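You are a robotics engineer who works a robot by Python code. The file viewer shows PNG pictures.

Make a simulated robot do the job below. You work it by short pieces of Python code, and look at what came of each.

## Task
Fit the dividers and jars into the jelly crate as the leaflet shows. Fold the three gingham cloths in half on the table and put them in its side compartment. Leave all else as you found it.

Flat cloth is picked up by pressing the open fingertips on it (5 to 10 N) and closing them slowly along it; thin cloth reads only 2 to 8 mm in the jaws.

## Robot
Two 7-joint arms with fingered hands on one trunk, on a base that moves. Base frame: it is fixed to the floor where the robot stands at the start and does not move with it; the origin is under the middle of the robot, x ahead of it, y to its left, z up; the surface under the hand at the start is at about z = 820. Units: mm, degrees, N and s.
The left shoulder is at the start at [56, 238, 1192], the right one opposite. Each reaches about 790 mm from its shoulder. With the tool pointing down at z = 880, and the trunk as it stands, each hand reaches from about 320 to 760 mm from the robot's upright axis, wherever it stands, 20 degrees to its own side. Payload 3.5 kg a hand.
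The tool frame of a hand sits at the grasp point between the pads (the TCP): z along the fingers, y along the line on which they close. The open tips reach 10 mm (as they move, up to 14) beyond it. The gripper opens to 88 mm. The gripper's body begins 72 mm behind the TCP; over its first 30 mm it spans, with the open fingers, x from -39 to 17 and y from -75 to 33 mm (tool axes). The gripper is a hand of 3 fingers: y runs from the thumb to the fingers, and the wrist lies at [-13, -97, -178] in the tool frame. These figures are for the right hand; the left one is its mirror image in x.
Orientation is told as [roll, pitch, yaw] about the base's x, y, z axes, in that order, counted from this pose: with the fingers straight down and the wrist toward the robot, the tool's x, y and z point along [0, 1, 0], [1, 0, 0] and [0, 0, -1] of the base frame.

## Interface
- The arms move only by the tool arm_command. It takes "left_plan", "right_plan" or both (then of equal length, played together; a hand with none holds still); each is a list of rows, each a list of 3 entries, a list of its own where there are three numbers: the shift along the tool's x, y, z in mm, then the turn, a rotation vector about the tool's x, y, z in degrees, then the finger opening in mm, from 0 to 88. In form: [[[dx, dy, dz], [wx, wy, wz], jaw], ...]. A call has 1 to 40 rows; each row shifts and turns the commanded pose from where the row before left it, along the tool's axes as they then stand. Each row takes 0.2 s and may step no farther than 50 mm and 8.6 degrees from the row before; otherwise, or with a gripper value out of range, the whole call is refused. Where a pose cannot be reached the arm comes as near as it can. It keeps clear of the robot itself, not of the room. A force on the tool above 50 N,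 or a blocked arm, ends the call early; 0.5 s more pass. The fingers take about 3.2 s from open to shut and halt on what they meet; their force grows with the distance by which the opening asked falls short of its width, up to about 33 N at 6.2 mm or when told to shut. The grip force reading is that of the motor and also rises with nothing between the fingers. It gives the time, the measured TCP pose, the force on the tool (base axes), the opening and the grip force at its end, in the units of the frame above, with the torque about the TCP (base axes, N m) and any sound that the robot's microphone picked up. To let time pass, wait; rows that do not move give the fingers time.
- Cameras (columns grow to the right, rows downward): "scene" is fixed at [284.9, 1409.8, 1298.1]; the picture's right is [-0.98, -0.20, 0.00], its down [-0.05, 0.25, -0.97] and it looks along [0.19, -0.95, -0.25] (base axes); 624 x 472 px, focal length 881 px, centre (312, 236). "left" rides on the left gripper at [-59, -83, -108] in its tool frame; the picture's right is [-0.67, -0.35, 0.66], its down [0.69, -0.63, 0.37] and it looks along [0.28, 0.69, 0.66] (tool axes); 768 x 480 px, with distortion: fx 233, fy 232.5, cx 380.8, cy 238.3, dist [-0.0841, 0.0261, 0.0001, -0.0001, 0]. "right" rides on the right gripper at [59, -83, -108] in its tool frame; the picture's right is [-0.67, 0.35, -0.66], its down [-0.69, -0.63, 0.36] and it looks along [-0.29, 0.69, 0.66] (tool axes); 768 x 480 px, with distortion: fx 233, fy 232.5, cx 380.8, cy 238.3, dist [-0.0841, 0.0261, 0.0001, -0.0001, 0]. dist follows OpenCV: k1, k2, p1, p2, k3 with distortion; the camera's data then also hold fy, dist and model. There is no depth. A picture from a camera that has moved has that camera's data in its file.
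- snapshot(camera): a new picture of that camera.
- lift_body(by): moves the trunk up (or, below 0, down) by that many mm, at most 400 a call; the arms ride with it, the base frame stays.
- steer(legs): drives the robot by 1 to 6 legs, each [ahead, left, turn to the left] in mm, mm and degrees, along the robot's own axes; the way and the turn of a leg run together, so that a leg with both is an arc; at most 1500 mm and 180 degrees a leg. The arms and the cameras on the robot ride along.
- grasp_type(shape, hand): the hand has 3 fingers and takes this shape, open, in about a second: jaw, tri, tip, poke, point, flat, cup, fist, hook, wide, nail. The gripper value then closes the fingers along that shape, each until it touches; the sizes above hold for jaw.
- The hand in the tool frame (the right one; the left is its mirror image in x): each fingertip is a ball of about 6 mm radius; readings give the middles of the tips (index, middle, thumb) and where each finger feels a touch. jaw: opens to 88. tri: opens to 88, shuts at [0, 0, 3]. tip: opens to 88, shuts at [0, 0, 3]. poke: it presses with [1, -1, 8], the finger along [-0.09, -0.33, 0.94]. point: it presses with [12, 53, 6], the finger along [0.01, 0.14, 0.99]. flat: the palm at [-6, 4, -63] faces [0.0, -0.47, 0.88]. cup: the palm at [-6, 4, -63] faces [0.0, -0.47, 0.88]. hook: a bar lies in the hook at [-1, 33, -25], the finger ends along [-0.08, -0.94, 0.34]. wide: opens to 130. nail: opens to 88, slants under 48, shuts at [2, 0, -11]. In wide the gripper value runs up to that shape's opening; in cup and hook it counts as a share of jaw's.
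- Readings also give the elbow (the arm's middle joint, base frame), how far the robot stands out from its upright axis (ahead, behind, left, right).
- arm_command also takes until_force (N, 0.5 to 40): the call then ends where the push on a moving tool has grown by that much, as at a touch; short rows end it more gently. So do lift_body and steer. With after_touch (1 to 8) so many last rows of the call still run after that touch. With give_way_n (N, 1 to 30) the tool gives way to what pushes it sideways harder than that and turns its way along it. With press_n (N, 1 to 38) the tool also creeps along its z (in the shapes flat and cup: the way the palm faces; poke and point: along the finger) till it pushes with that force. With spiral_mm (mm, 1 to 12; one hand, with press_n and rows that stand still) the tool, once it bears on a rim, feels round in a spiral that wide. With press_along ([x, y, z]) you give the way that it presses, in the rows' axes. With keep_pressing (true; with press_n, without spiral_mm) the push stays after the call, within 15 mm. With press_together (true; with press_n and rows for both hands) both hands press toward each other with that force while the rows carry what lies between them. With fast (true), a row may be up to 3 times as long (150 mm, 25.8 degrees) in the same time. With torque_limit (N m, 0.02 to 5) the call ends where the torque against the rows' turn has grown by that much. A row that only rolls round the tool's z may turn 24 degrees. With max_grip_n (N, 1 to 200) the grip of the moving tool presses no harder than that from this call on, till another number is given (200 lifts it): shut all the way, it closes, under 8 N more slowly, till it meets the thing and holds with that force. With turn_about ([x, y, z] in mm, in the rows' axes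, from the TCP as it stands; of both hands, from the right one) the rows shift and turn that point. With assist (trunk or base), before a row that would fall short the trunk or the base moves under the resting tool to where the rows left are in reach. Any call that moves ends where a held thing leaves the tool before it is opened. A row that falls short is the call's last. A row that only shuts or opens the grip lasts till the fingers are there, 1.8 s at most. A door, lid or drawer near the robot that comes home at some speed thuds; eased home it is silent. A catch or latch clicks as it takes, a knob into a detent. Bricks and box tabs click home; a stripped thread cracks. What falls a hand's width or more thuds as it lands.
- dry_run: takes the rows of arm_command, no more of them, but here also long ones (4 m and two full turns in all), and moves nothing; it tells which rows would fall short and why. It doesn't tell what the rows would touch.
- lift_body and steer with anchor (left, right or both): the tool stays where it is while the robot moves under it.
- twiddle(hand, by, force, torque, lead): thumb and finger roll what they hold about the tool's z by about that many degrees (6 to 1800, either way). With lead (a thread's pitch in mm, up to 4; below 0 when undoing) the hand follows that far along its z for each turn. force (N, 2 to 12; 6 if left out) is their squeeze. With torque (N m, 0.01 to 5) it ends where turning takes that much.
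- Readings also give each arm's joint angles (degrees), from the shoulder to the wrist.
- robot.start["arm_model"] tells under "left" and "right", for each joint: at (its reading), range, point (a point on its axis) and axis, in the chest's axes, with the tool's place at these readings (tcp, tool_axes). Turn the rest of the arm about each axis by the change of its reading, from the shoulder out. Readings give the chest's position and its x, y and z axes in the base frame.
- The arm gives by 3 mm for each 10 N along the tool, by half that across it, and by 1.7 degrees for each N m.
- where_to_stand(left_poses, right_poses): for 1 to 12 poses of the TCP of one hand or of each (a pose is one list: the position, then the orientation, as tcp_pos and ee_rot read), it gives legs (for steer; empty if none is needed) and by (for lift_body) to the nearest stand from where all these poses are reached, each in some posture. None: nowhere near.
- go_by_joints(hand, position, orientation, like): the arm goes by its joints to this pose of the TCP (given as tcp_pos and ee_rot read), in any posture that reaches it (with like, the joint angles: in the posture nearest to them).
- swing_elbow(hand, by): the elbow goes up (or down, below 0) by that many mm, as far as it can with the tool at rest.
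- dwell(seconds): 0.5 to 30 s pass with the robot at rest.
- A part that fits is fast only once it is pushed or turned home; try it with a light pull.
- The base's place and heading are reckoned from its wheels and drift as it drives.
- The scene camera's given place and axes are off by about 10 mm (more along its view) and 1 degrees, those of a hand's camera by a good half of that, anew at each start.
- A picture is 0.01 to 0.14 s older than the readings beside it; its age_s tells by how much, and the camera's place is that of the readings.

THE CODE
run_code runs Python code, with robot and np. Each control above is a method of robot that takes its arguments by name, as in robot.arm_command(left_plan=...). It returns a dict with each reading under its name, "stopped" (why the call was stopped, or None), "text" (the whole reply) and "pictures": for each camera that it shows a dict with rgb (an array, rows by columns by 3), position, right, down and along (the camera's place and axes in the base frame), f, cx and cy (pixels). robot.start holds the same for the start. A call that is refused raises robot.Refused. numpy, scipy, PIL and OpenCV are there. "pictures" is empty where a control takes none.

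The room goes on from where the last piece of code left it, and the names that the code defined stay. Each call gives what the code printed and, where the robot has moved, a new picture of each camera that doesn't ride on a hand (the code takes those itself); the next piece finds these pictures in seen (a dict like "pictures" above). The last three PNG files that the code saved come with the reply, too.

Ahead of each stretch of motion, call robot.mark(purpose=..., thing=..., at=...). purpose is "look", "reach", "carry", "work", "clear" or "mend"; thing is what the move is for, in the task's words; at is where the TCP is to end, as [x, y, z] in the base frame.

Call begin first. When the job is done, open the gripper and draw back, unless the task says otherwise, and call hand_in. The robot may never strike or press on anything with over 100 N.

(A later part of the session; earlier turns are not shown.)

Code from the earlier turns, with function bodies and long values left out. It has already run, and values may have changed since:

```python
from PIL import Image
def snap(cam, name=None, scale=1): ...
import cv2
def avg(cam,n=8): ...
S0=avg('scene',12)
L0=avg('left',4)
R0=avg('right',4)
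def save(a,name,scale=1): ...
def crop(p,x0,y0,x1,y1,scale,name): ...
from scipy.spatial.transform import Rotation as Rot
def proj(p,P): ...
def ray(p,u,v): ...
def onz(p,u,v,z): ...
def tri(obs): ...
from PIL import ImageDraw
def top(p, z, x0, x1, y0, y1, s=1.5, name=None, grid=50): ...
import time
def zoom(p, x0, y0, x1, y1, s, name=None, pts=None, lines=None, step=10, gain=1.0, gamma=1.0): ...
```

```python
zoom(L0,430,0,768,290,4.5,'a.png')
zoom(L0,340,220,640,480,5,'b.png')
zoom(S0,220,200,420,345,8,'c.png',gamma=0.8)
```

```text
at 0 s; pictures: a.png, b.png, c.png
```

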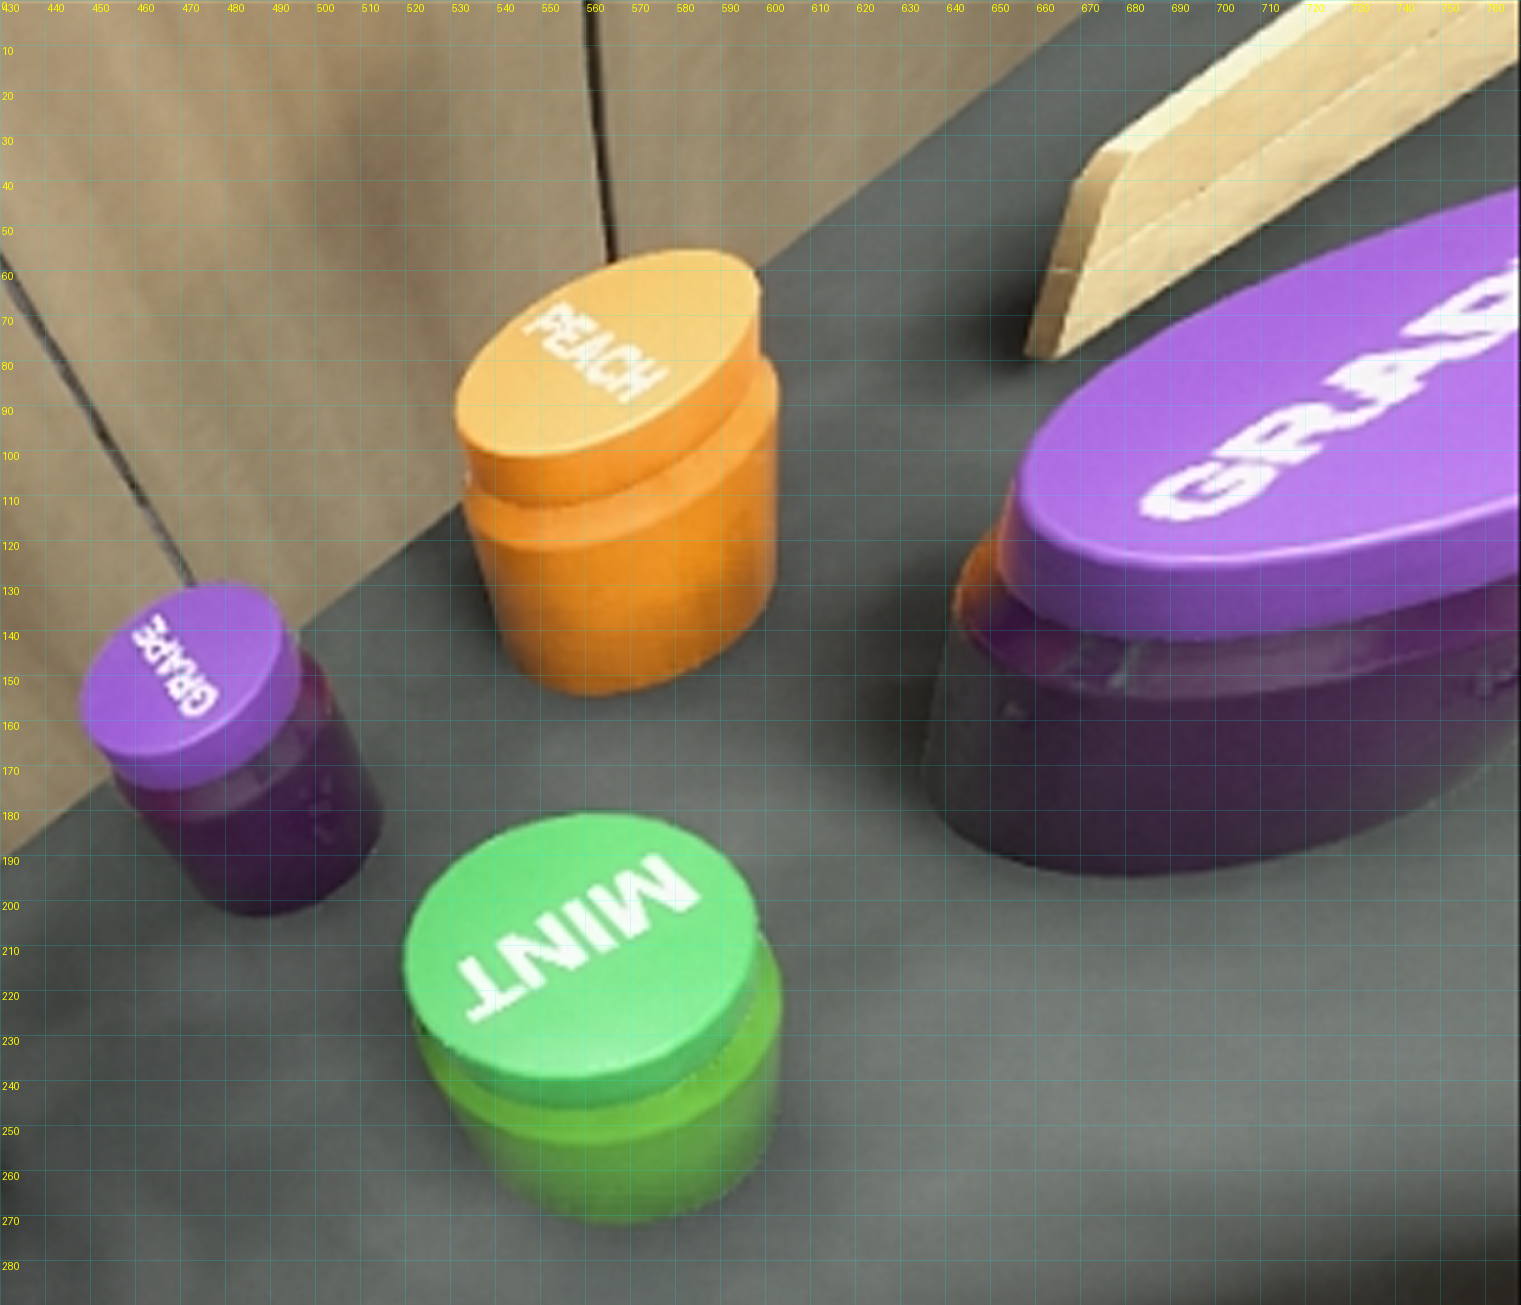

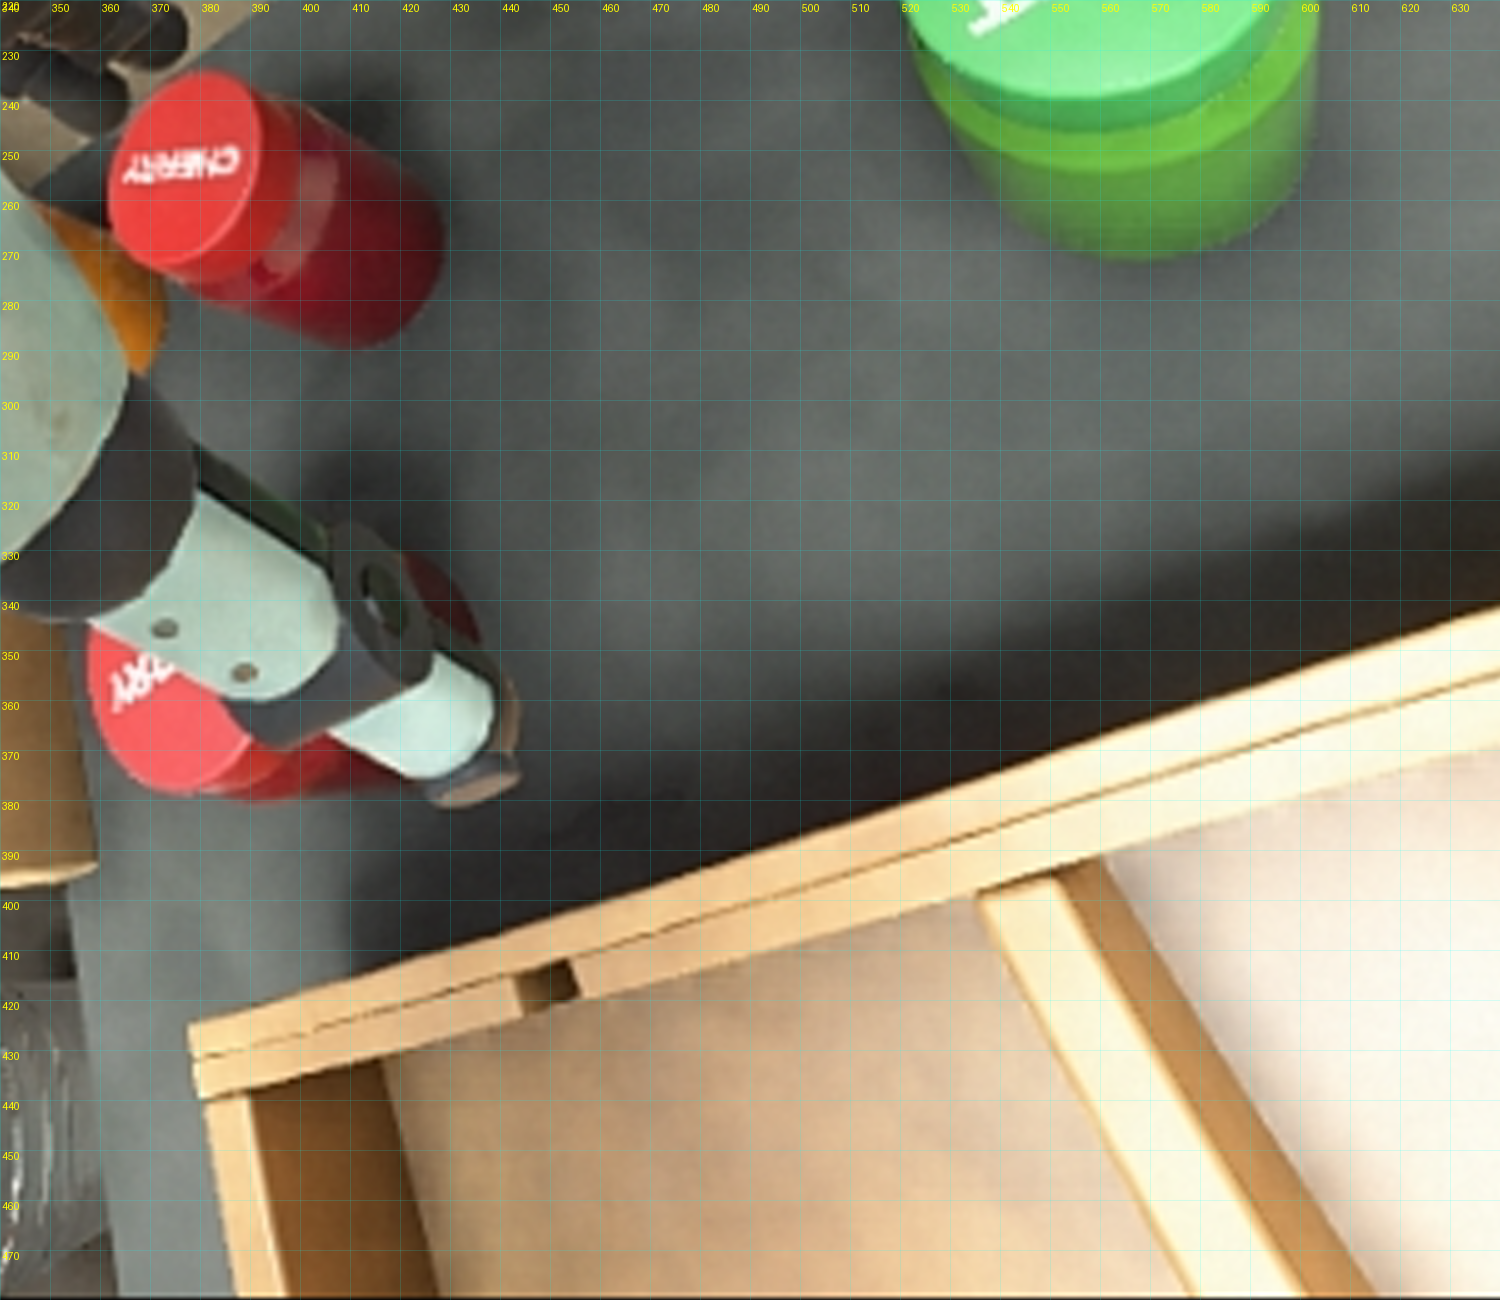

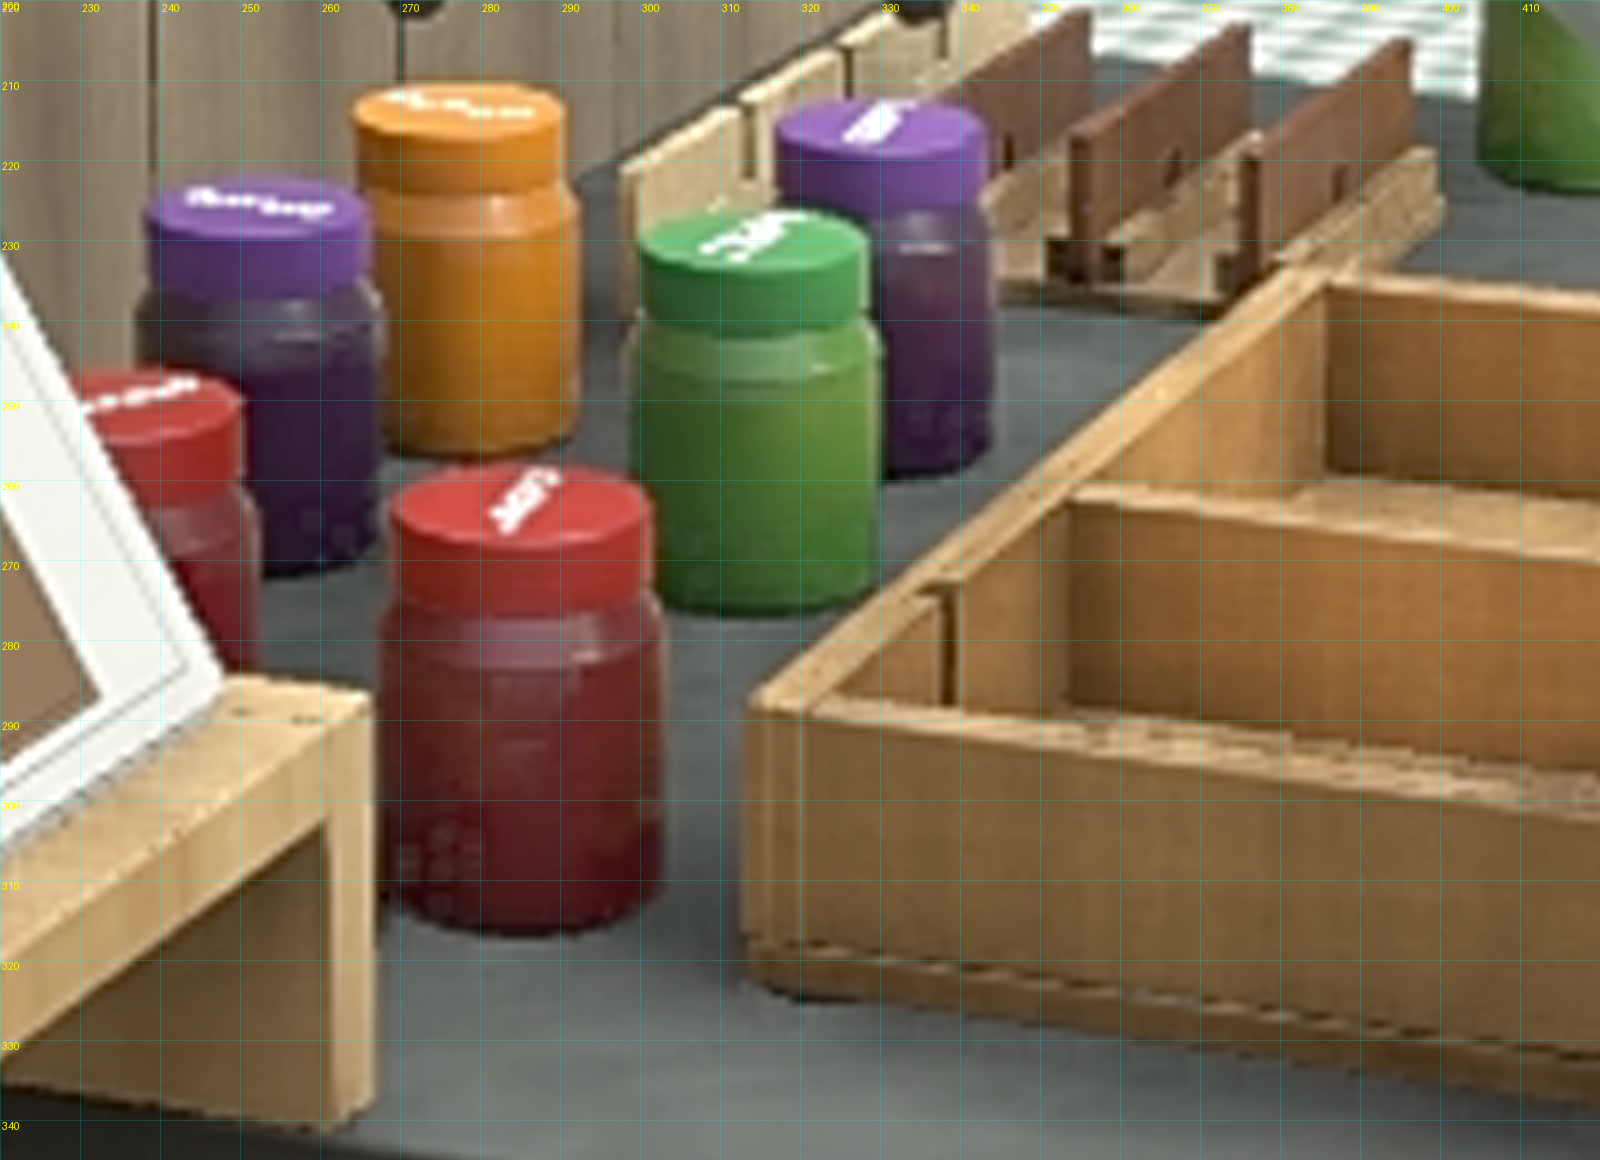

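```python
zoom(S0,460,200,600,400,7,'a.png',gamma=0.8)
zoom(R0,0,0,240,200,6,'b.png')
zoom(R0,280,270,520,480,6,'c.png',gamma=0.8)
```

```text
at 0 s; pictures: a.png, b.png, c.png
```

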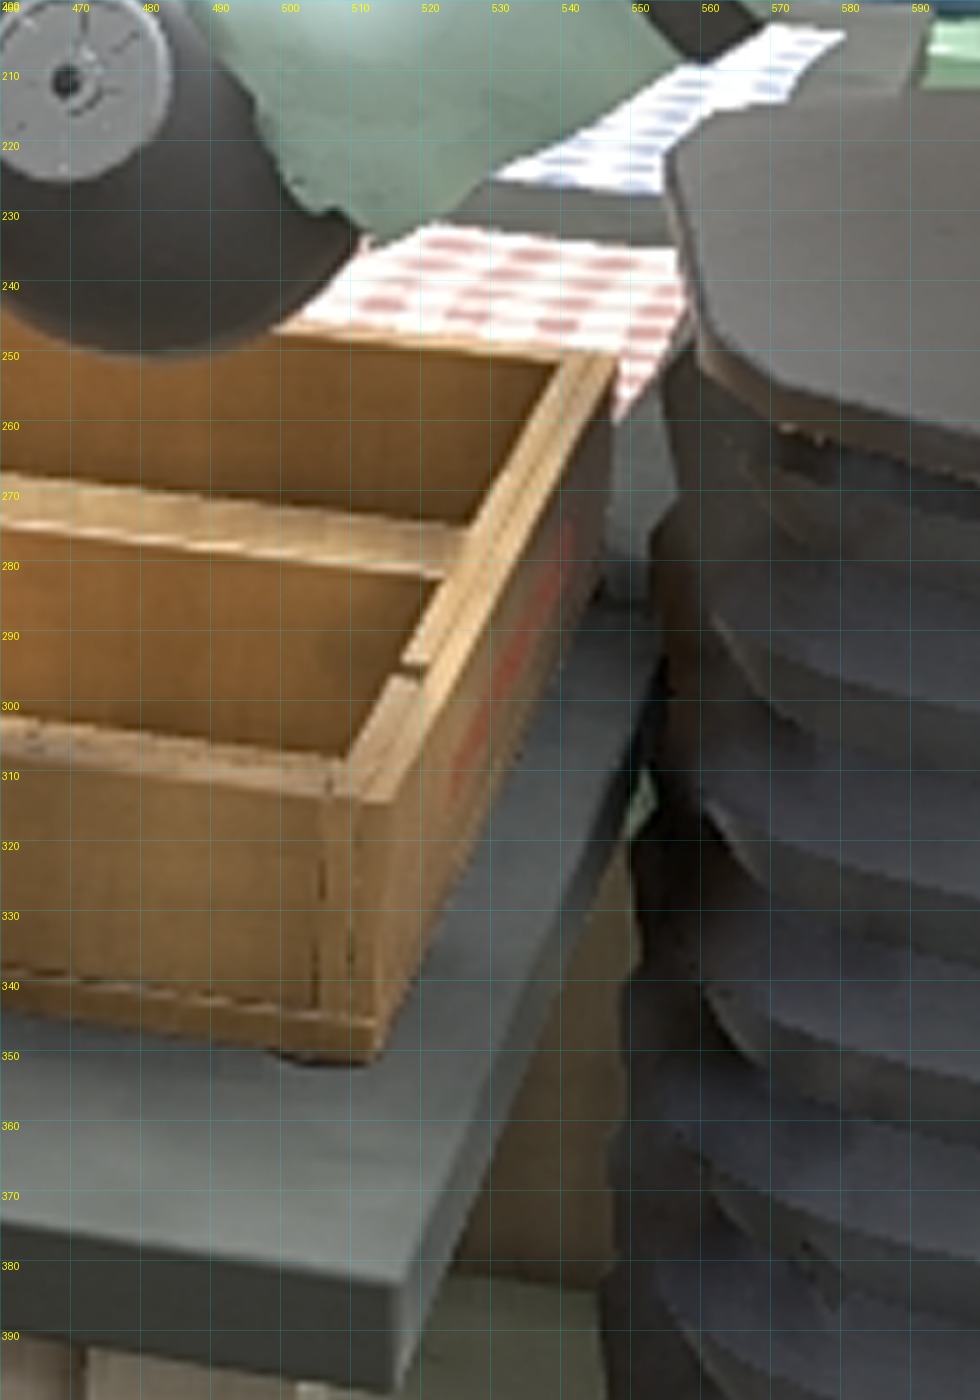

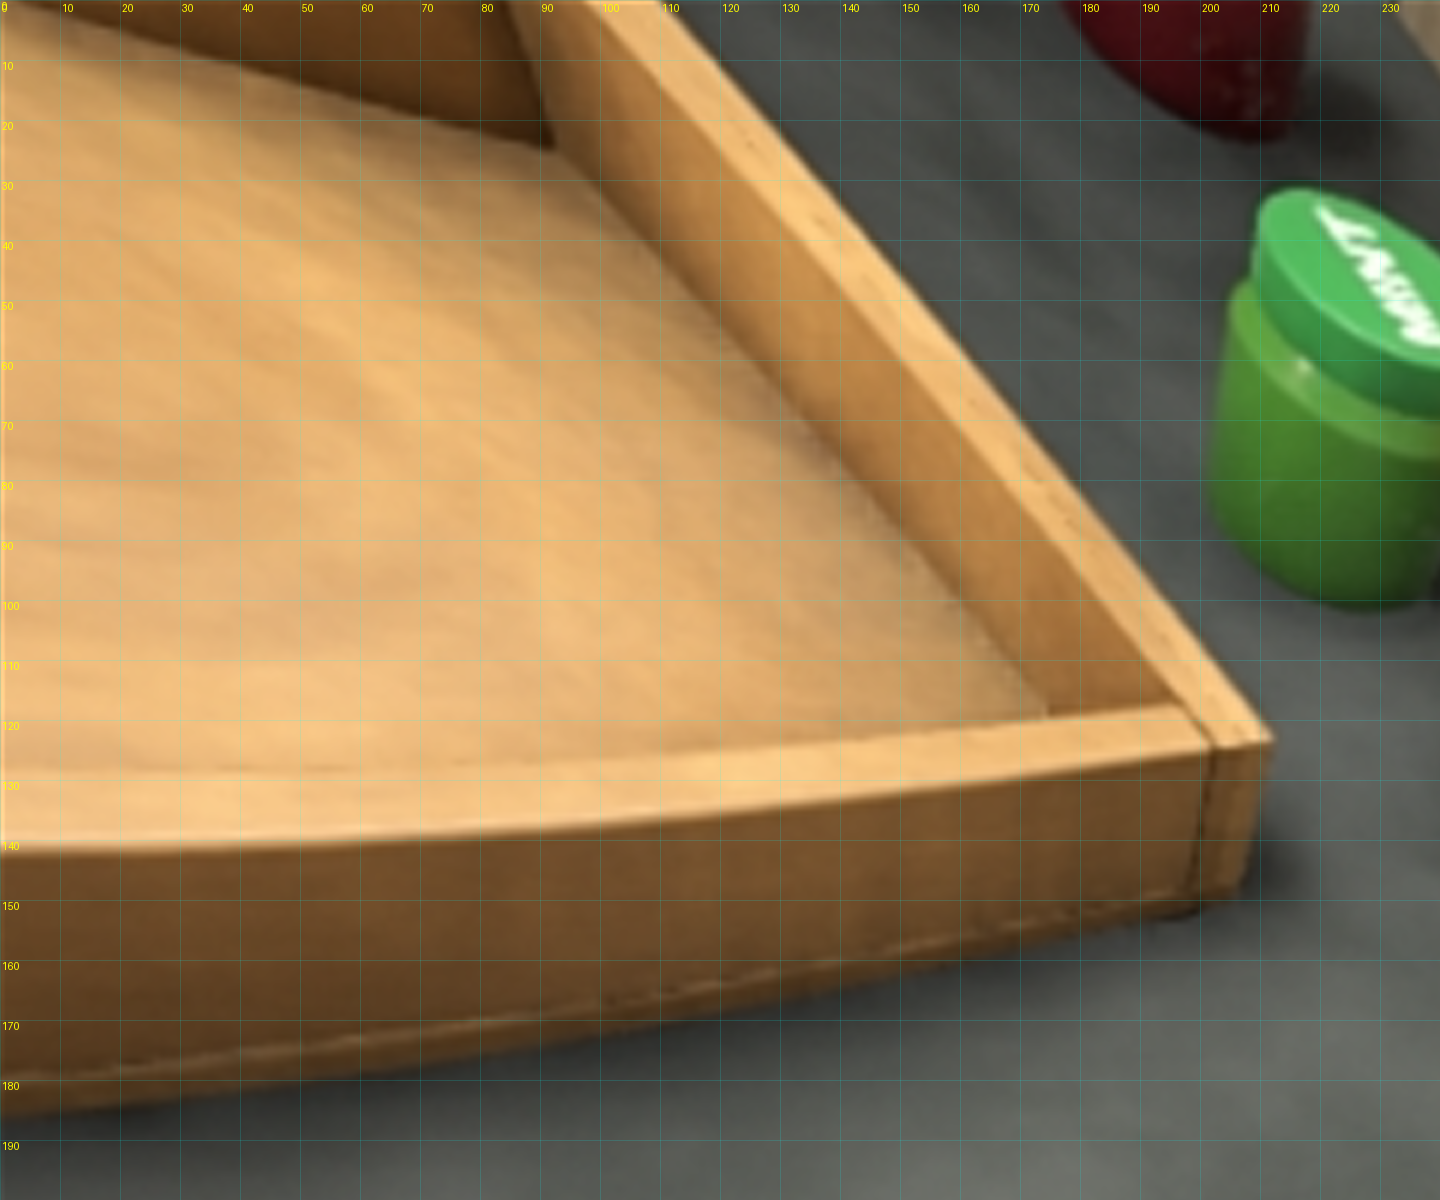

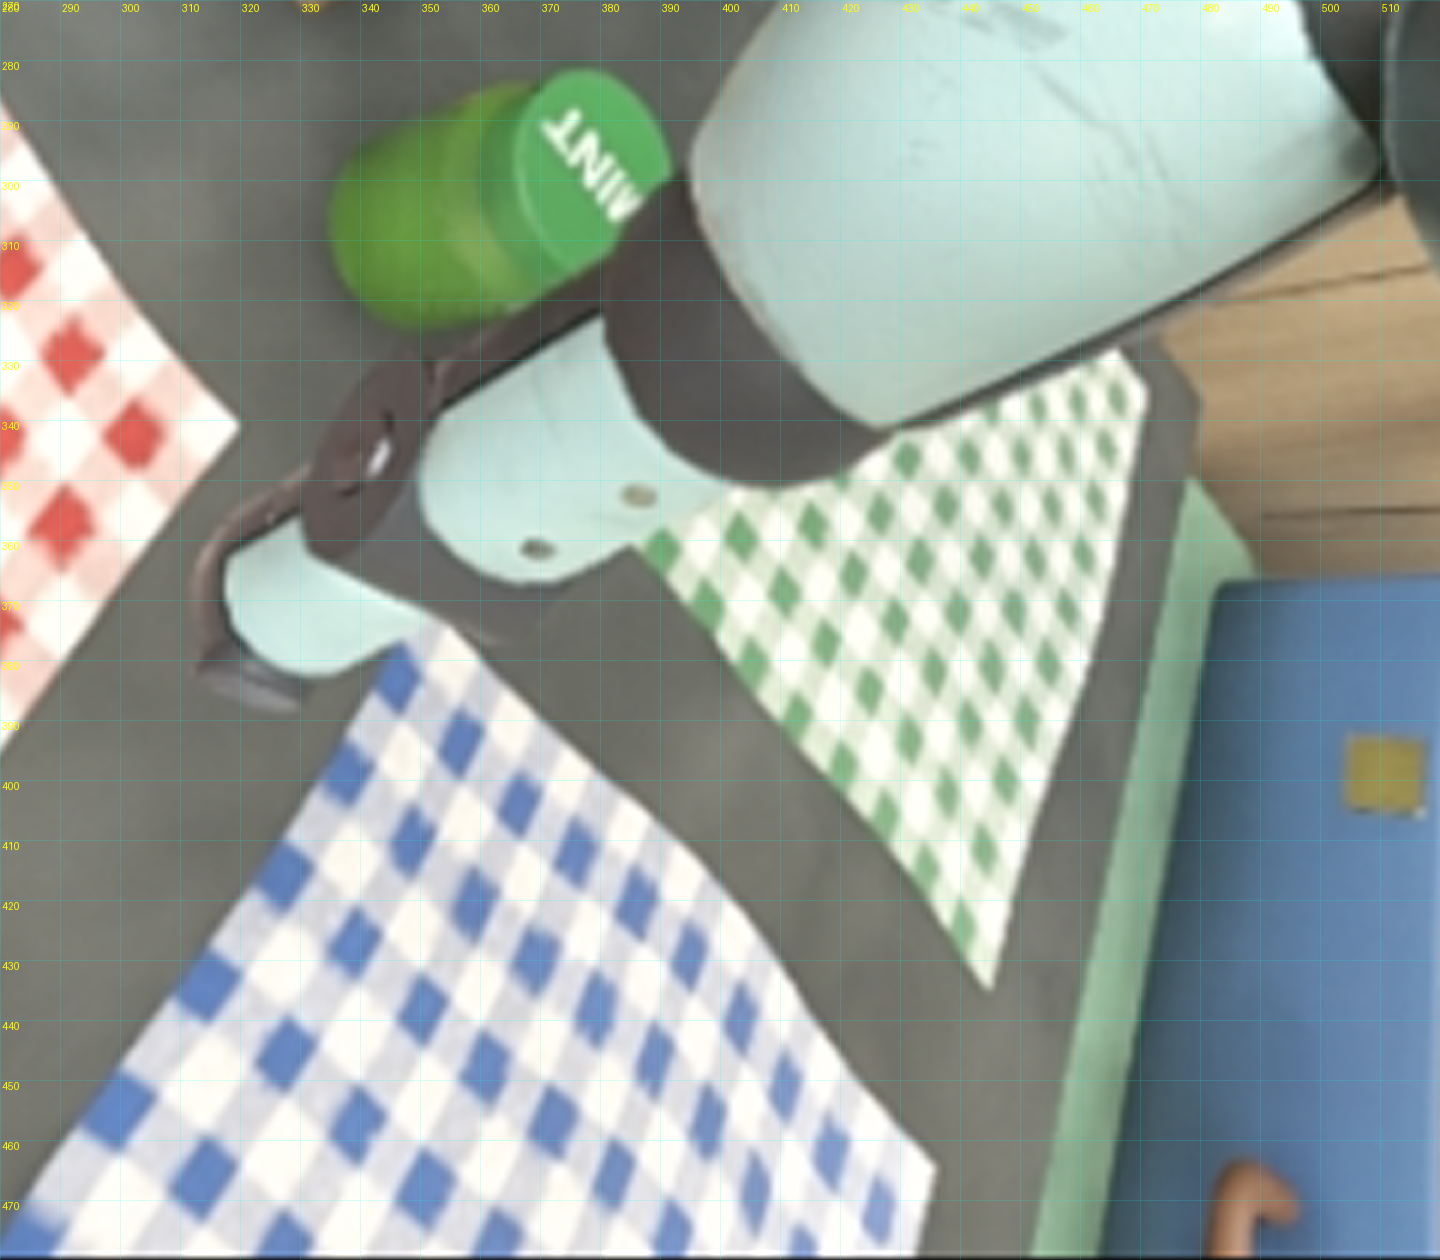

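```python
from scipy.optimize import least_squares
class Model:
    def __init__(s): s.v={}; s.pr={}
    def add(s,n,val,sig): s.v[n]=float(val); s.pr[n]=(float(val),float(sig))
M=Model()
for c,(st,sr) in dict(scene=(8,0.8),left=(3.5,0.45),right=(3.5,0.45)).items():
    for a in 'xyz': M.add(f'{c}_t{a}',0,st); M.add(f'{c}_r{a}',0,sr)
def cor(p,v=None):
    v=v or M.v; c=p['cam']
    A=np.stack([p['right'],p['down'],p['along']],1)
    U,_,Vt=np.linalg.svd(A); A=U@Vt
    B=A@Rot.from_rotvec(np.radians([v[f'{c}_r{a}'] for a in 'xyz'])).as_matrix()
    q=dict(p); pos=p['position']+A@np.array([v[f'{c}_t{a}'] for a in 'xyz'])
    k=p.get('stand',0)
    if k and c!='scene':
        Rs=Rot.from_euler('z',v[f'st{k}_a'],degrees=True).as_matrix(); o=p['base']
        pos=o+Rs@(pos-o)+np.array([v[f'st{k}_x'],v[f'st{k}_y'],0]); B=Rs@B
    k=p.get('id')
    if k and f'{k}_x' in v:
        pos=pos+np.array([v[f'{k}_{a}'] for a in 'xyz'])
        B=Rot.from_rotvec(np.radians([v[f'{k}_r{a}'] for a in 'xyz'])).as_matrix()@B
    q['position']=pos; q['right'],q['down'],q['along']=B.T
    return q
S0['cam']='scene'; L0['cam']='left'; R0['cam']='right'
for n,val,sig in [('zt',820,5),('cx',370,50),('cy',50,50),('ca',-10,10),('cLu',300,50),('cLv',330,50),('cH',58,20),('cte',12,5),('cts',10,5),
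   ('slot_v',90,30),('slot_w',8,3),('slot_d',6,3),('pv',20,30),('pt',8,4),('pH',55,20),('cfl',10,5),
   ('jH',84,15),('jR',26,4),('lR',24,4),('lH',16,5),
   ('Lx',630,30),('Ly',-360,30),('La',-10,10),('LL',285,30),('LH',45,20),('Lt',6,2),('Lz',4,4),
   ('SL',130,30),('SH',45,20),('St',6,2)]: M.add(n,val,sig)
J0=dict(mint1=(585,-45),mint2=(435,-450),peach1=(675,-150),peach2=(735,190),grape1=(698,-50),grape2=(573,-150),cherry1=(687,105),cherry2=(585,150))
for k,(x,y) in J0.items(): M.add(k+'_x',x,30); M.add(k+'_y',y,30)
for i,x in enumerate([505,545,585]): M.add(f'S{i}x',x,30); M.add(f'S{i}y',-330,30); M.add(f'S{i}a',-10,5)
def fr(x,y,a,z0):
    c,s=np.cos(np.radians(a)),np.sin(np.radians(a))
    return lambda u,w,h: np.array([x+c*u-s*w,y+s*u+c*w,z0+h])
def CR(v): return fr(v['cx'],v['cy'],v['ca'],v['zt'])
def LD(v): return fr(v['Lx'],v['Ly'],v['La'],v['zt']+v['Lz'])
def SD(v,i): return fr(v[f'S{i}x'],v[f'S{i}y'],v[f'S{i}a'],v['zt']+v['Lz'])
def lid(k): return lambda v: np.array([v[k+'_x'],v[k+'_y'],v['zt']+v['jH']])
def oc(a,b,h=1): return lambda v: CR(v)(a*v['cLu']/2,b*v['cLv']/2,v['cH'] if h else 2)
def ic(a,b): return lambda v: CR(v)(a*(v['cLu']/2-v['cte']),b*(v['cLv']/2-v['cts']),v['cH'])
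def sl(a,b,d): return lambda v: CR(v)(a*(v['cLu']/2-v['cte']+d*v['slot_d']),v['slot_v']+b*v['slot_w']/2,v['cH'])
def sd(i,b): return lambda v: SD(v,i)(0,b*v['SL']/2,v['SH'])
PT=[(S0,oc(1,1),313.7,288.3),(S0,oc(-1,1),515.7,314.5),(S0,oc(-1,-1),548.3,251),(S0,ic(1,-1),385.5,235.5),(S0,oc(-1,1,0),513.5,351.5),(S0,oc(1,1,0),313.3,322.5),
 (S0,sl(1,0,0),338.5,273.6),(S0,sl(-1,0,0.5),518.9,295.7),(S0,ic(-1,1),509.3,308.8),
 (S0,lid('peach1'),277.3,214),(S0,lid('grape1'),252.3,225.7),(S0,lid('grape2'),330,216),(S0,lid('mint1'),314.2,230),(S0,lid('cherry2'),285.2,263.2),(S0,lid('cherry1'),235,250.5),
 (S0,sd(0,1),376,219.3),(S0,sd(0,-1),395,205),(S0,sd(1,1),355,216.7),(S0,sd(1,-1),375,203),(S0,sd(2,-1),355,201.2),
 (S0,lambda v:LD(v)(0,v['LL']/2-3,v['LH']),298.8,220.6),(S0,lambda v:LD(v)(0,-v['LL']/2+3,v['LH']),347,192),
 (S0,lambda v:np.array([579.4-50.1,59.6,983.1-1.9]),334.6,199.5),
 (L0,oc(1,1),377.7,425),(L0,ic(1,1),389.5,438.5),(L0,sl(1,1,0),444.5,423.5),(L0,sl(1,-1,0),456.3,420),(L0,sl(1,1,1),442.7,415),(L0,sl(1,-1,1),453.7,411.5),
 (L0,lambda v:CR(v)(v['cLu']/2-v['cte'],v['pv']+v['pt']/2,v['pH']),535.3,399),(L0,lambda v:CR(v)(v['cLu']/2-v['cte'],v['pv']-v['pt']/2,v['pH']),551,395),
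 (S0,lambda v:CR(v)(v['cLu']/2-v['cte'],v['pv']+v['pt']/2,v['pH']),353.5,262.3),
 (L0,lid('grape1'),470.5,148.8),(L0,lid('peach1'),564.5,79),(L0,lid('mint1'),558,210.3),(L0,lid('cherry1'),377.3,253.5),
 (L0,lambda v:LD(v)(v['Lt']/2,v['LL']/2,0),657.7,79),(L0,lambda v:LD(v)(-v['Lt']/2,v['LL']/2,0),664,79.5),
 (R0,oc(1,-1),212,123),(R0,ic(1,-1),196,117.5),(R0,oc(1,-1,0),206,149.5),(R0,lambda v:CR(v)(v['cLu']/2-v['cte'],v['pv']-v['pt']/2,v['cfl']),92.5,24.7),
 (R0,lid('mint1'),229.8,46.8),(R0,lid('grape1'),282.6,47),(R0,lid('grape2'),281.2,106),(R0,lid('peach1'),314,91.7),(R0,lid('mint2'),379,298.5),
 (R0,lambda v:LD(v)(-v['Lt']/2,v['LL']/2,0),315.5,150.3),(R0,lambda v:LD(v)(-v['Lt']/2,-v['LL']/2,0),399.5,260),
 (R0,sd(0,1),301.5,194.3),(R0,sd(0,-1),354.5,261.3),(R0,sd(1,1),321.3,184.5),(R0,sd(1,-1),369,246.5),(R0,sd(2,1),337.5,177),(R0,sd(2,-1),380.5,234)]
def solve(PT,ED=[],free=None,verbose=True):
    names=free or list(M.v)
    def res(x):
        v=dict(M.v); v.update(zip(names,x)); cs={}; r=[]
        def C(p):
            if id(p) not in cs: cs[id(p)]=cor(p,v)
            return cs[id(p)]
        for o in PT:
            p,f,a,b=o[:4]; w=o[4] if len(o)>4 else 0.6
            r.append((proj(C(p),f(v))-[a,b])/w)
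        for p,f,uv,nrm,w in ED:
            r.append(((proj(C(p),f(v))-uv)*nrm).sum(1)/w)
        r.append([(v[n]-M.pr[n][0])/M.pr[n][1] for n in names])
        return np.nan_to_num(np.concatenate(r))
    s=least_squares(res,[M.v[n] for n in names],loss='soft_l1',f_scale=1.5,x_scale=[min(M.pr[n][1],3) for n in names],max_nfev=40)
    M.v.update(zip(names,map(float,s.x)))
    cov=np.linalg.pinv(s.jac.T@s.jac); M.sd=dict(zip(names,np.sqrt(np.diag(cov)))); M.cov=cov; M.names=names
    if verbose: print(' '.join(f'{n}={M.v[n]:.1f}({M.sd[n]:.1f})' for n in names))
    return s
s=solve(PT); print(s.fun[:2*len(PT)].reshape(-1,2).T*0.6)
```

```text
scene_tx=-6.5(6.1) scene_rx=-0.8(0.1) scene_ty=2.9(3.2) scene_ry=0.1(0.2) scene_tz=-1.0(7.3) scene_rz=-0.1(0.1) left_tx=-2.8(2.6) left_rx=-0.1(0.3) left_ty=2.4(2.4) left_ry=-0.0(0.3) left_tz=5.6(1.5) left_rz=-0.4(0.3) right_tx=1.3(2.6) right_rx=-0.2(0.3) right_ty=0.7(2.7) right_ry=0.3(0.3) right_tz=4.9(3.0) right_rz=-0.0(0.2) zt=821.2(1.6) cx=359.4(1.4) cy=59.3(2.8) ca=-10.3(0.3) cLu=297.4(1.7) cLv=335.3(2.3) cH=56.5(0.8) cte=11.8(0.4) cts=11.7(0.8) slot_v=88.5(0.8) slot_w=11.0(0.6) slot_d=6.3(0.4) pv=14.1(0.9) pt=10.7(0.6) pH=55.8(1.2) cfl=12.5(1.6) jH=78.7(1.0) jR=26.0(4.0) lR=24.0(4.0) lH=16.0(5.0) Lx=625.5(2.4) Ly=-363.6(4.0) La=-10.3(0.4) LL=289.3(2.8) LH=42.5(1.6) Lt=5.5(0.7) Lz=6.0(1.6) SL=131.6(1.4) SH=41.5(1.5) St=6.0(2.0) mint1_x=583.0(1.3) mint1_y=-49.3(2.8) mint2_x=436.0(2.6) mint2_y=-452.6(4.1) peach1_x=673.9(1.8) peach1_y=-150.1(3.1) peach2_x=735.0(30.0) peach2_y=190.0(30.0) grape1_x=697.1(1.7) grape1_y=-54.2(3.0) grape2_x=575.2(1.7) grape2_y=-154.9(2.9) cherry1_x=683.7(1.6) cherry1_y=102.1(3.0) cherry2_x=588.2(1.8) cherry2_y=154.6(4.6) S0x=491.5(2.1) S0y=-337.0(3.4) S0a=-10.3(0.6) S1x=535.9(2.2) S1y=-346.0(3.5) S1a=-10.3(0.7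) S2x=579.9(2.5) S2y=-354.2(3.6) S2a=-10.3(0.9)
[[-0.5  0.3  0.1  0.1  0.1 -0.2  0.5  0.  -0.5  0.5  0.1 -0.1  0.5  0.  -0.1  0.2  0.2 -0.3 -0.1  0.1 -0.6 -0.2 -0.3  0.2 -0.   0.6  0.3 -0.4 -0.2
  -0.  -0.2  0.1  0.  -0.2 -0.2  0.   0.2  0.1 -0.1  0.4 -0.3 -0.1  0.1  0.1 -0.1 -0.  -0.   0.2 -0.2  0.2 -0.  -0.1 -0.1 -0.1  0.4]
 [-0.4 -0.3 -0.5  0.1 -0.1 -0.1  0.2  0.   1.5 -0.   0.2 -0.  -0.  -0.  -0.2 -0.2 -0.   0.2  0.1  0.1  0.  -0.1  0.2  0.2 -0.8  0.3  0.8 -0.1  0.3
  -0.1 -0.5 -0.1 -0.2 -0.2  0.1  0.1 -0.3  0.5  0.3 -0.5  0.1  0.1  0.5 -0.3  0.1  0.  -0.  -0.3  0.2  0.  -0.3  0.3  0.  -0.3  0.1]]
at 0 s; pictures: none, as the robot has not moved
```

```python
R_0=np.array([[0,1,0],[1,0,0],[0,0,-1]],float).T
def RT(rpy): return Rot.from_euler('xyz',rpy,degrees=True).as_matrix()@R_0
def RPY(R): return Rot.from_matrix(R@R_0.T).as_euler('xyz',degrees=True)
ST=dict(robot.start)
def pose(h,st=None):
    st=st or ST
    return np.array(st[h+'_tcp_pos'],float), RT(st[h+'_ee_rot'])
def rel(p0,R0_,p1,R1,jaw):
    return [list(map(float,R0_.T@(p1-p0))), list(map(float,np.degrees(Rot.from_matrix(R0_.T@R1).as_rotvec()))), float(jaw)]
Sc=cor(S0)
print('table corner',onz(Sc,516.7,383,821),onz(Sc,549,312,821),onz(Sc,593,202,821), onz(cor(R0),480,337,821), onz(cor(L0),354,400,821))
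def dry(h,wps,jaw=40):
    p,R=pose(h); rows=[]
    for q,rpy in wps:
        q=np.array(q,float); R1=RT(rpy); rows.append(rel(p,R,q,R1,jaw)); p,R=q,R1
    return robot.dry_run(**{h+'_plan':rows})
r=dry('right',[((625,-364,930),(0,0,-10)),((625,-364,855),(0,0,-10)),((625,-364,980),(0,0,-10)),((375,146,950),(0,0,80)),((375,146,860),(0,0,80))])
print(r)
```

```text
table corner [240.8 350.3 821. ] [186.2  72.8 821. ] [  41.2 -732.5  821. ] [ 616.7 -851.9  821. ] [587.2 278.1 821. ]
{'stopped': None, 'text': 'right hand would fall short: row 1, 2, 3, 4, 5 (row 1: joint 1, 2 at its end (1 is at the shoulder); short by 76.0 mm and 2.0 degrees; another posture of the arm reaches the last pose; with assist the robot looks for a place from which the rows are in reach)\nright fingertips at the last pose, as now bent (base frame): [[377.0, 196.0, 859.0], [391.0, 194.0, 858.0], [365.0, 97.0, 860.0]]', 'right hand would fall short': 'row 1, 2, 3, 4, 5 (row 1: joint 1, 2 at its end (1 is at the shoulder); short by 76.0 mm and 2.0 degrees; another posture of the arm reaches the last pose; with assist the robot looks for a place from which the rows are in reach)', 'right fingertips at the last pose, as now bent (base frame)': [[377.0, 196.0, 859.0], [391.0, 194.0, 858.0], [365.0, 97.0, 860.0]], 'pictures': {}}
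at 0 s; pictures: scene
```

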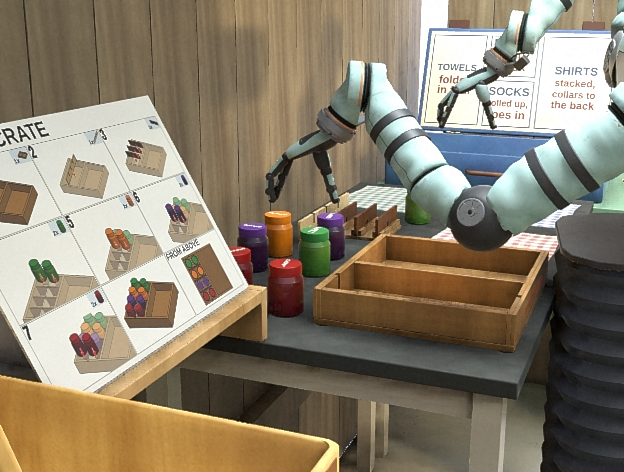

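```python
AM=robot.start['arm_model']
def rod(a,t):
    a=a/np.linalg.norm(a); K=np.array([[0,-a[2],a[1]],[a[2],0,-a[0]],[-a[1],a[0],0]]); return np.eye(3)+np.sin(t)*K+(1-np.cos(t))*K@K
AX={h:np.array(AM[h]['axis']) for h in AM}; PP={h:np.array(AM[h]['point']) for h in AM}; Q0={h:np.array(AM[h]['at']) for h in AM}; RG={h:np.array(AM[h]['range']) for h in AM}
def chest(st=None):
    st=st or ST
    A=np.array(st['chest axes']).T; U,_,Vt=np.linalg.svd(A)
    return np.array(st['chest position'],float),U@Vt
def fk(h,q,ch=None):
    c,A=ch or chest(); R=A.copy(); t=c.copy(); pts=[]; axs=[]
    for i in range(7):
        pts.append(R@PP[h][i]+t); axs.append(R@AX[h][i])
        Ri=rod(AX[h][i],np.radians(q[i]-Q0[h][i]))
        t=R@(PP[h][i]-Ri@PP[h][i])+t; R=R@Ri
    return R@np.array(AM[h]['tcp'])+t, R@np.array(AM[h]['tool_axes']).T, np.array(pts), np.array(axs)
for h in AM:
    p,R,pts,axs=fk(h,Q0[h]); print(p,RPY(R)); print(pts)
def ik(h,p,R,q,ch=None,it=60,center=0.0):
    q=np.array(q,float); lo,hi=RG[h].T
    for k in range(it):
        p1,R1,pts,axs=fk(h,q,ch)
        e=np.r_[p-p1,200*Rot.from_matrix(R@R1.T).as_rotvec()]
        if np.linalg.norm(e)<0.2 and not (center and k<it-15): break
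        J=np.vstack([np.cross(axs,p1-pts).T,200*axs.T])
        act=np.ones(7)
        for _ in range(3):
            Ja=J*act; Ji=Ja.T@np.linalg.inv(Ja@Ja.T+100*np.eye(6)); dq=np.degrees(Ji@e)
            if center and k<it-15:
                x=(q-(lo+hi)/2)/((hi-lo)/2); dq+=(np.eye(7)-Ji@Ja)@(-center*x**5*act)
            bad=((q+dq>hi)&(q>=hi-1e-6))|((q+dq<lo)&(q<=lo+1e-6))
            if not (bad&(act>0)).any(): break
            act[bad]=0
        m=np.abs(dq).max()
        if m>15: dq*=15/m
        q=np.clip(q+dq,lo,hi)
    p1,R1,pts,axs=fk(h,q,ch)
    return q,np.linalg.norm(np.r_[p-p1,200*Rot.from_matrix(R@R1.T).as_rotvec()]),pts
def margin(h,q): return np.min(np.minimum(q-RG[h][:,0],RG[h][:,1]-q))
def sols(h,p,rpy,ch=None,n=60,seed=0):
    rng=np.random.default_rng(seed); out=[]
    for i in range(n):
        q,e,pts=ik(h,np.array(p,float),RT(rpy),rng.uniform(*RG[h].T),ch)
        if e<1 and all(np.abs(q-o[0]).max()>15 for o in out): out.append((q,pts[3],margin(h,q)))
    return sorted(out,key=lambda o:-o[1][2])
for p,rpy in [((625,-364,855),(0,0,-10)),((375,146,860),(0,0,80)),((306,159,860),(0,0,-10))]:
    print(p)
    for q,e,m in sols('right',p,rpy): print(q.round(),e.round(),round(m))
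```

```text
[577.1  60.7 985.5] [ 0.  -0.   0.1]
[[  38.9  173.  1186.2]
 [  55.7  238.  1192.5]
 [ 122.1  238.5 1131.1]
 [ 293.4  224.4 1005.8]
 [ 367.6  176.1 1042.9]
 [ 480.2   73.1 1163.4]
 [ 513.3   73.2 1119.4]]
[ 337.4 -352.5 1051.2] [-0.  0.  0.]
[[  38.9 -173.  1186.2]
 [  44.3 -240.2 1186.4]
 [  36.  -290.2 1261.2]
 [  43.6 -417.1 1431.8]
 [ 120.4 -412.4 1374.4]
 [ 240.6 -365.2 1229.1]
 [ 273.7 -365.2 1185.1]]
(625, -364, 855)
[ 100.   48. -147.   70.   70.  -11.   94.] [ 332. -361. 1244.] 0
[  96.   53. -136.   70. -114.   17. -105.] [ 322. -383. 1233.] 11
[  88.   58. -119.   71. -120.   27. -117.] [ 307. -410. 1210.] 28
[  88.   58. -118.   71.   74.  -27.   77.] [ 306. -411. 1209.] 29
[100.   7. 147.  70. -50. -39. -67.] [ 360. -191. 1194.] 0
[ 68.  61. -81.  71.  70. -45.  67.] [ 277. -440. 1148.] 66
[  62.   60.  -71.   71. -138.   50. -142.] [ 270. -443. 1129.] 26
[ 51.  54. -48.  70.  63. -61.  57.] [ 255. -437. 1082.] 68
[ 76.  -8.  96.  71. 123.  67. 112.] [ 325. -160. 1074.] 15
[  47.   51.  -39.   70. -155.   65. -161.] [ 250. -430. 1063.] 9
[ 53.  -1.  52.  71. 140.  82. 132.] [ 282. -217.  992.] 22
[ 49.   2.  43.  70.  13. -83.   5.] [ 273. -235.  982.] 25
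[ 46.   7.  34.  70. 150.  84. 143.] [ 265. -258.  975.] 14
[ 41.  18.  16.  70. 164.  84. 157.] [ 251. -311.  973.] 0
[ 42.  15.  20.  70.  29. -84.  22.] [ 253. -299.  972.] 38
(375, 146, 860)
[ 124.   -2. -137.   90.  -58.  -15. -161.] [ 310.  -80. 1287.] 10
[ 118.    4. -130.   91.  142.    7.  -20.] [ 329. -109. 1274.] 17
[ 116.    5. -128.   91.  164.    6.  -44.] [ 334. -118. 1269.] 0
[ 116.    5. -128.   91.  -12.   -6.  138.] [ 334. -119. 1269.] 19
[ 114.    7. -125.   91. -164.    6.  -79.] [ 339. -129. 1262.] 0
[ 114.    8. -125.   91.   27.   -6.   95.] [ 341. -132. 1260.] 22
[ 112.    9. -123.   91. -143.    7. -103.] [ 344. -138. 1255.] 21
[ 112.    9. -123.   91.   42.   -8.   80.] [ 344. -139. 1254.] 24
[ 109.   11. -119.   91. -127.   11. -126.] [ 350. -153. 1242.] 28
[  82.   18.  -90.   92. -127.   44. -172.] [ 353. -225. 1126.] 0
[  68.   16.  -74.   91. -138.   61.  172.] [ 328. -235. 1058.] 0
[ 54.   9. -58.  91.  71. -77.  18.] [ 285. -223.  996.] 32
[  48.    5.  -51.   91. -161.   85.  146.] [ 260. -208.  971.] 3
[ 26. -23. -24.  89. 160. 108. 104.] [ 147. -102.  937.] 0
[  29.  -19.  -27.   90.   53. -106.   -3.] [ 161. -119.  934.] 4
(306, 159, 860)
[ 139.  -23. -120.   89. -104.   59.  -48.] [ 213.   19. 1286.] 0
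[ 132.  -20. -117.   89.  104.  -68.  166.] [ 238.    4. 1275.] 3
[ 107.  -11. -104.   90. -146.   99.  -69.] [ 304.  -54. 1199.] 12
[  95.   -9.  -98.   90. -163.  113.  -82.] [ 314.  -78. 1152.] 1
[  65.   -9.  -80.   90.   78. -145.  168.] [ 276. -116. 1025.] 4
[  48.  -13.  -71.   90.   61. -151.  155.] [ 224. -116.  973.] 10
[  32.  -20.  -63.   89.   32. -143.  130.] [ 156. -102.  941.] 3
[  25.  -23.  -60.   89.   96.  136. -163.] [125. -92. 935.] 0
at 0 s; pictures: none, as the robot has not moved
```

```python
def swivel(h,p,R,ch=None,branch=None):
    # family of postures for one pose, by walking the null space from an elbow-out seed
    seed=np.array([80,35,-90,80,60,-45,30.]) if h=='right' else np.array([80,35,-90,80,60,-45,30.])*SG
    q,e,pts=ik(h,p,R,seed,ch)
    if e>1: return []
    out=[(q,pts[3])]
    for sgn in (1,-1):
        qq=q.copy(); nprev=None
        for k in range(30):
            p1,R1,pts,axs=fk(h,qq,ch); J=np.vstack([np.cross(axs,p1-pts).T,200*axs.T]); n=np.linalg.svd(J)[2][-1]
            if nprev is None: n=n*sgn*np.sign(n[2])
            elif n@nprev<0: n=-n
            nprev=n; qq,e,pts=ik(h,p,R,np.clip(qq+8*n,*RG[h].T),ch,it=8)
            if e>1 or margin(h,qq)<0.5: break
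            out.append((qq.copy(),pts[3]))
    return out
for q,e,m in sols('left',(625,364,855),(0,0,10),n=40): print(q.round(),e.round(),round(m))
```

```text
[ 100.   48. -147.   70.   70.  -11.   94.] [ 332.  361. 1244.] 0
[  96.   53. -136.   70. -115.   17. -104.] [ 322.  383. 1233.] 11
[  88.   58. -119.   71. -120.   27. -116.] [ 307.  410. 1210.] 28
[100.   7. 147.  70. -50. -39. -67.] [ 360.  190. 1194.] 0
[ 68.  61. -81.  71.  70. -45.  67.] [ 277.  440. 1148.] 66
[ 51.  54. -48.  70.  63. -61.  57.] [ 255.  437. 1082.] 68
[  47.   51.  -39.   70. -155.   65. -161.] [ 250.  430. 1063.] 9
[ 49.   2.  43.  70.  13. -83.   5.] [273. 235. 982.] 25
[ 46.   7.  34.  70. 150.  84. 143.] [265. 258. 975.] 14
[ 41.  16.  19.  70.  30. -84.  23.] [252. 302. 972.] 39
at 0 s; pictures: none, as the robot has not moved
```

```python
SG=1
def Ryt(yaw,pitch=0,roll=0):
    # yaw about vertical; pitch>0: fingers point outward (away from wrist side); roll about closing axis
    return Rot.from_euler('z',yaw,degrees=True).as_matrix()@Rot.from_euler('y',-pitch,degrees=True).as_matrix()@Rot.from_euler('x',roll,degrees=True).as_matrix()@R_0
def best(h,p,R,ch=None,zmin=1080):
    f=[(min(margin(h,q),abs(q[5])+10),q,e) for q,e in swivel(h,np.array(p,float),R,ch) if e[2]>zmin]
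    return max(f,key=lambda o:o[0]) if f else (-1,None,None)
C=CR(M.v)
tg={k:np.array([M.v[k+'_x'],M.v[k+'_y'],895]) for k in J0}
for i,u in enumerate([105,35,-35,-105]):
    for j,w in enumerate([35,-35]): tg[f'cell{i}{"LR"[j]}']=C(u,88.5+w,86)
t0=time.time()
yaws=[-100,-80,-55,-30,-10,10,35,60,80,100]
print(' '*18,yaws)
for k,p in tg.items():
    for h in ('left','right'):
        print(f'{k:9s}{h:6s}',[int(min(best(h,p,Ryt(y))[0],best(h,p+[0,0,100],Ryt(y))[0])) for y in yaws])
    if time.time()-t0>200: break
```

```text
[-100, -80, -55, -30, -10, 10, 35, 60, 80, 100]
mint1    left   [-1, 39, 46, 46, 42, 36, 25, -1, -1, -1]
mint1    right  [-1, 10, 22, 38, 54, 55, 57, 59, 51, 35]
mint2    left   [-1, -1, -1, -1, -1, -1, -1, -1, -1, -1]
mint2    right  [0, 12, 26, 25, 29, 35, 45, 31, 18, 4]
peach1   left   [-1, -1, -1, -1, -1, -1, -1, -1, -1, -1]
peach1   right  [-1, -1, 25, 50, 57, 57, 47, 9, -1, -1]
peach2   left   [-1, -1, -1, -1, -1, -1, -1, -1, -1, -1]
peach2   right  [-1, -1, -1, -1, -1, -1, -1, -1, -1, -1]
grape1   left   [-1, -1, -1, -1, -1, -1, -1, -1, -1, -1]
grape1   right  [-1, -1, -1, -1, 24, 31, 9, -1, -1, -1]
grape2   left   [-1, -1, 25, 25, 19, 6, -1, -1, -1, -1]
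grape2   right  [-1, -1, 19, 42, 46, 46, 51, 60, 46, 38]
cherry1  left   [-1, -1, -1, 42, 48, 46, 30, -1, -1, -1]
cherry1  right  [-1, -1, -1, -1, -1, -1, -1, -1, -1, -1]
cherry2  left   [37, 46, 63, 53, 49, 49, 39, 19, -1, 2]
cherry2  right  [-1, -1, -1, -1, -1, 16, 23, 16, -1, -1]
cell0L   left   [30, 43, 34, 26, 23, 23, 20, 3, -1, -1]
cell0L   right  [-1, -1, -1, 11, 20, 27, 34, 36, 35, 29]
cell0R   left   [36, 41, 31, 25, 23, 25, 7, 4, -1, -1]
cell0R   right  [-1, -1, -1, 20, 33, 41, 46, 50, 49, 43]
cell1L   left   [29, 27, 18, 10, 7, 7, 3, -1, -1, -1]
cell1L   right  [-1, -1, -1, 10, 19, 25, 32, 37, 37, 35]
cell1R   left   [32, 24, 15, 9, 8, 10, -1, -1, -1, -1]
cell1R   right  [-1, -1, -1, 12, 18, 37, 34, 37, 43, 48]
cell2L   left   [20, 12, 4, -1, -1, -1, -1, -1, -1, -1]
cell2L   right  [-1, -1, -1, -1, 12, 21, 28, 34, 36, 35]
cell2R   left   [16, 8, 0, -1, -1, -1, -1, -1, -1, -1]
cell2R   right  [-1, -1, -1, -1, 0, 26, 26, 26, 31, 38]
cell3L   left   [6, -1, -1, -1, -1, -1, -1, -1, -1, -1]
cell3L   right  [-1, -1, -1, -1, -1, 14, 21, 28, 31, 32]
cell3R   left   [0, -1, -1, -1, -1, -1, -1, -1, -1, -1]
cell3R   right  [-1, -1, -1, -1, 3, 8, 20, 19, 22, 28]
at 0 s; pictures: none, as the robot has not moved
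```

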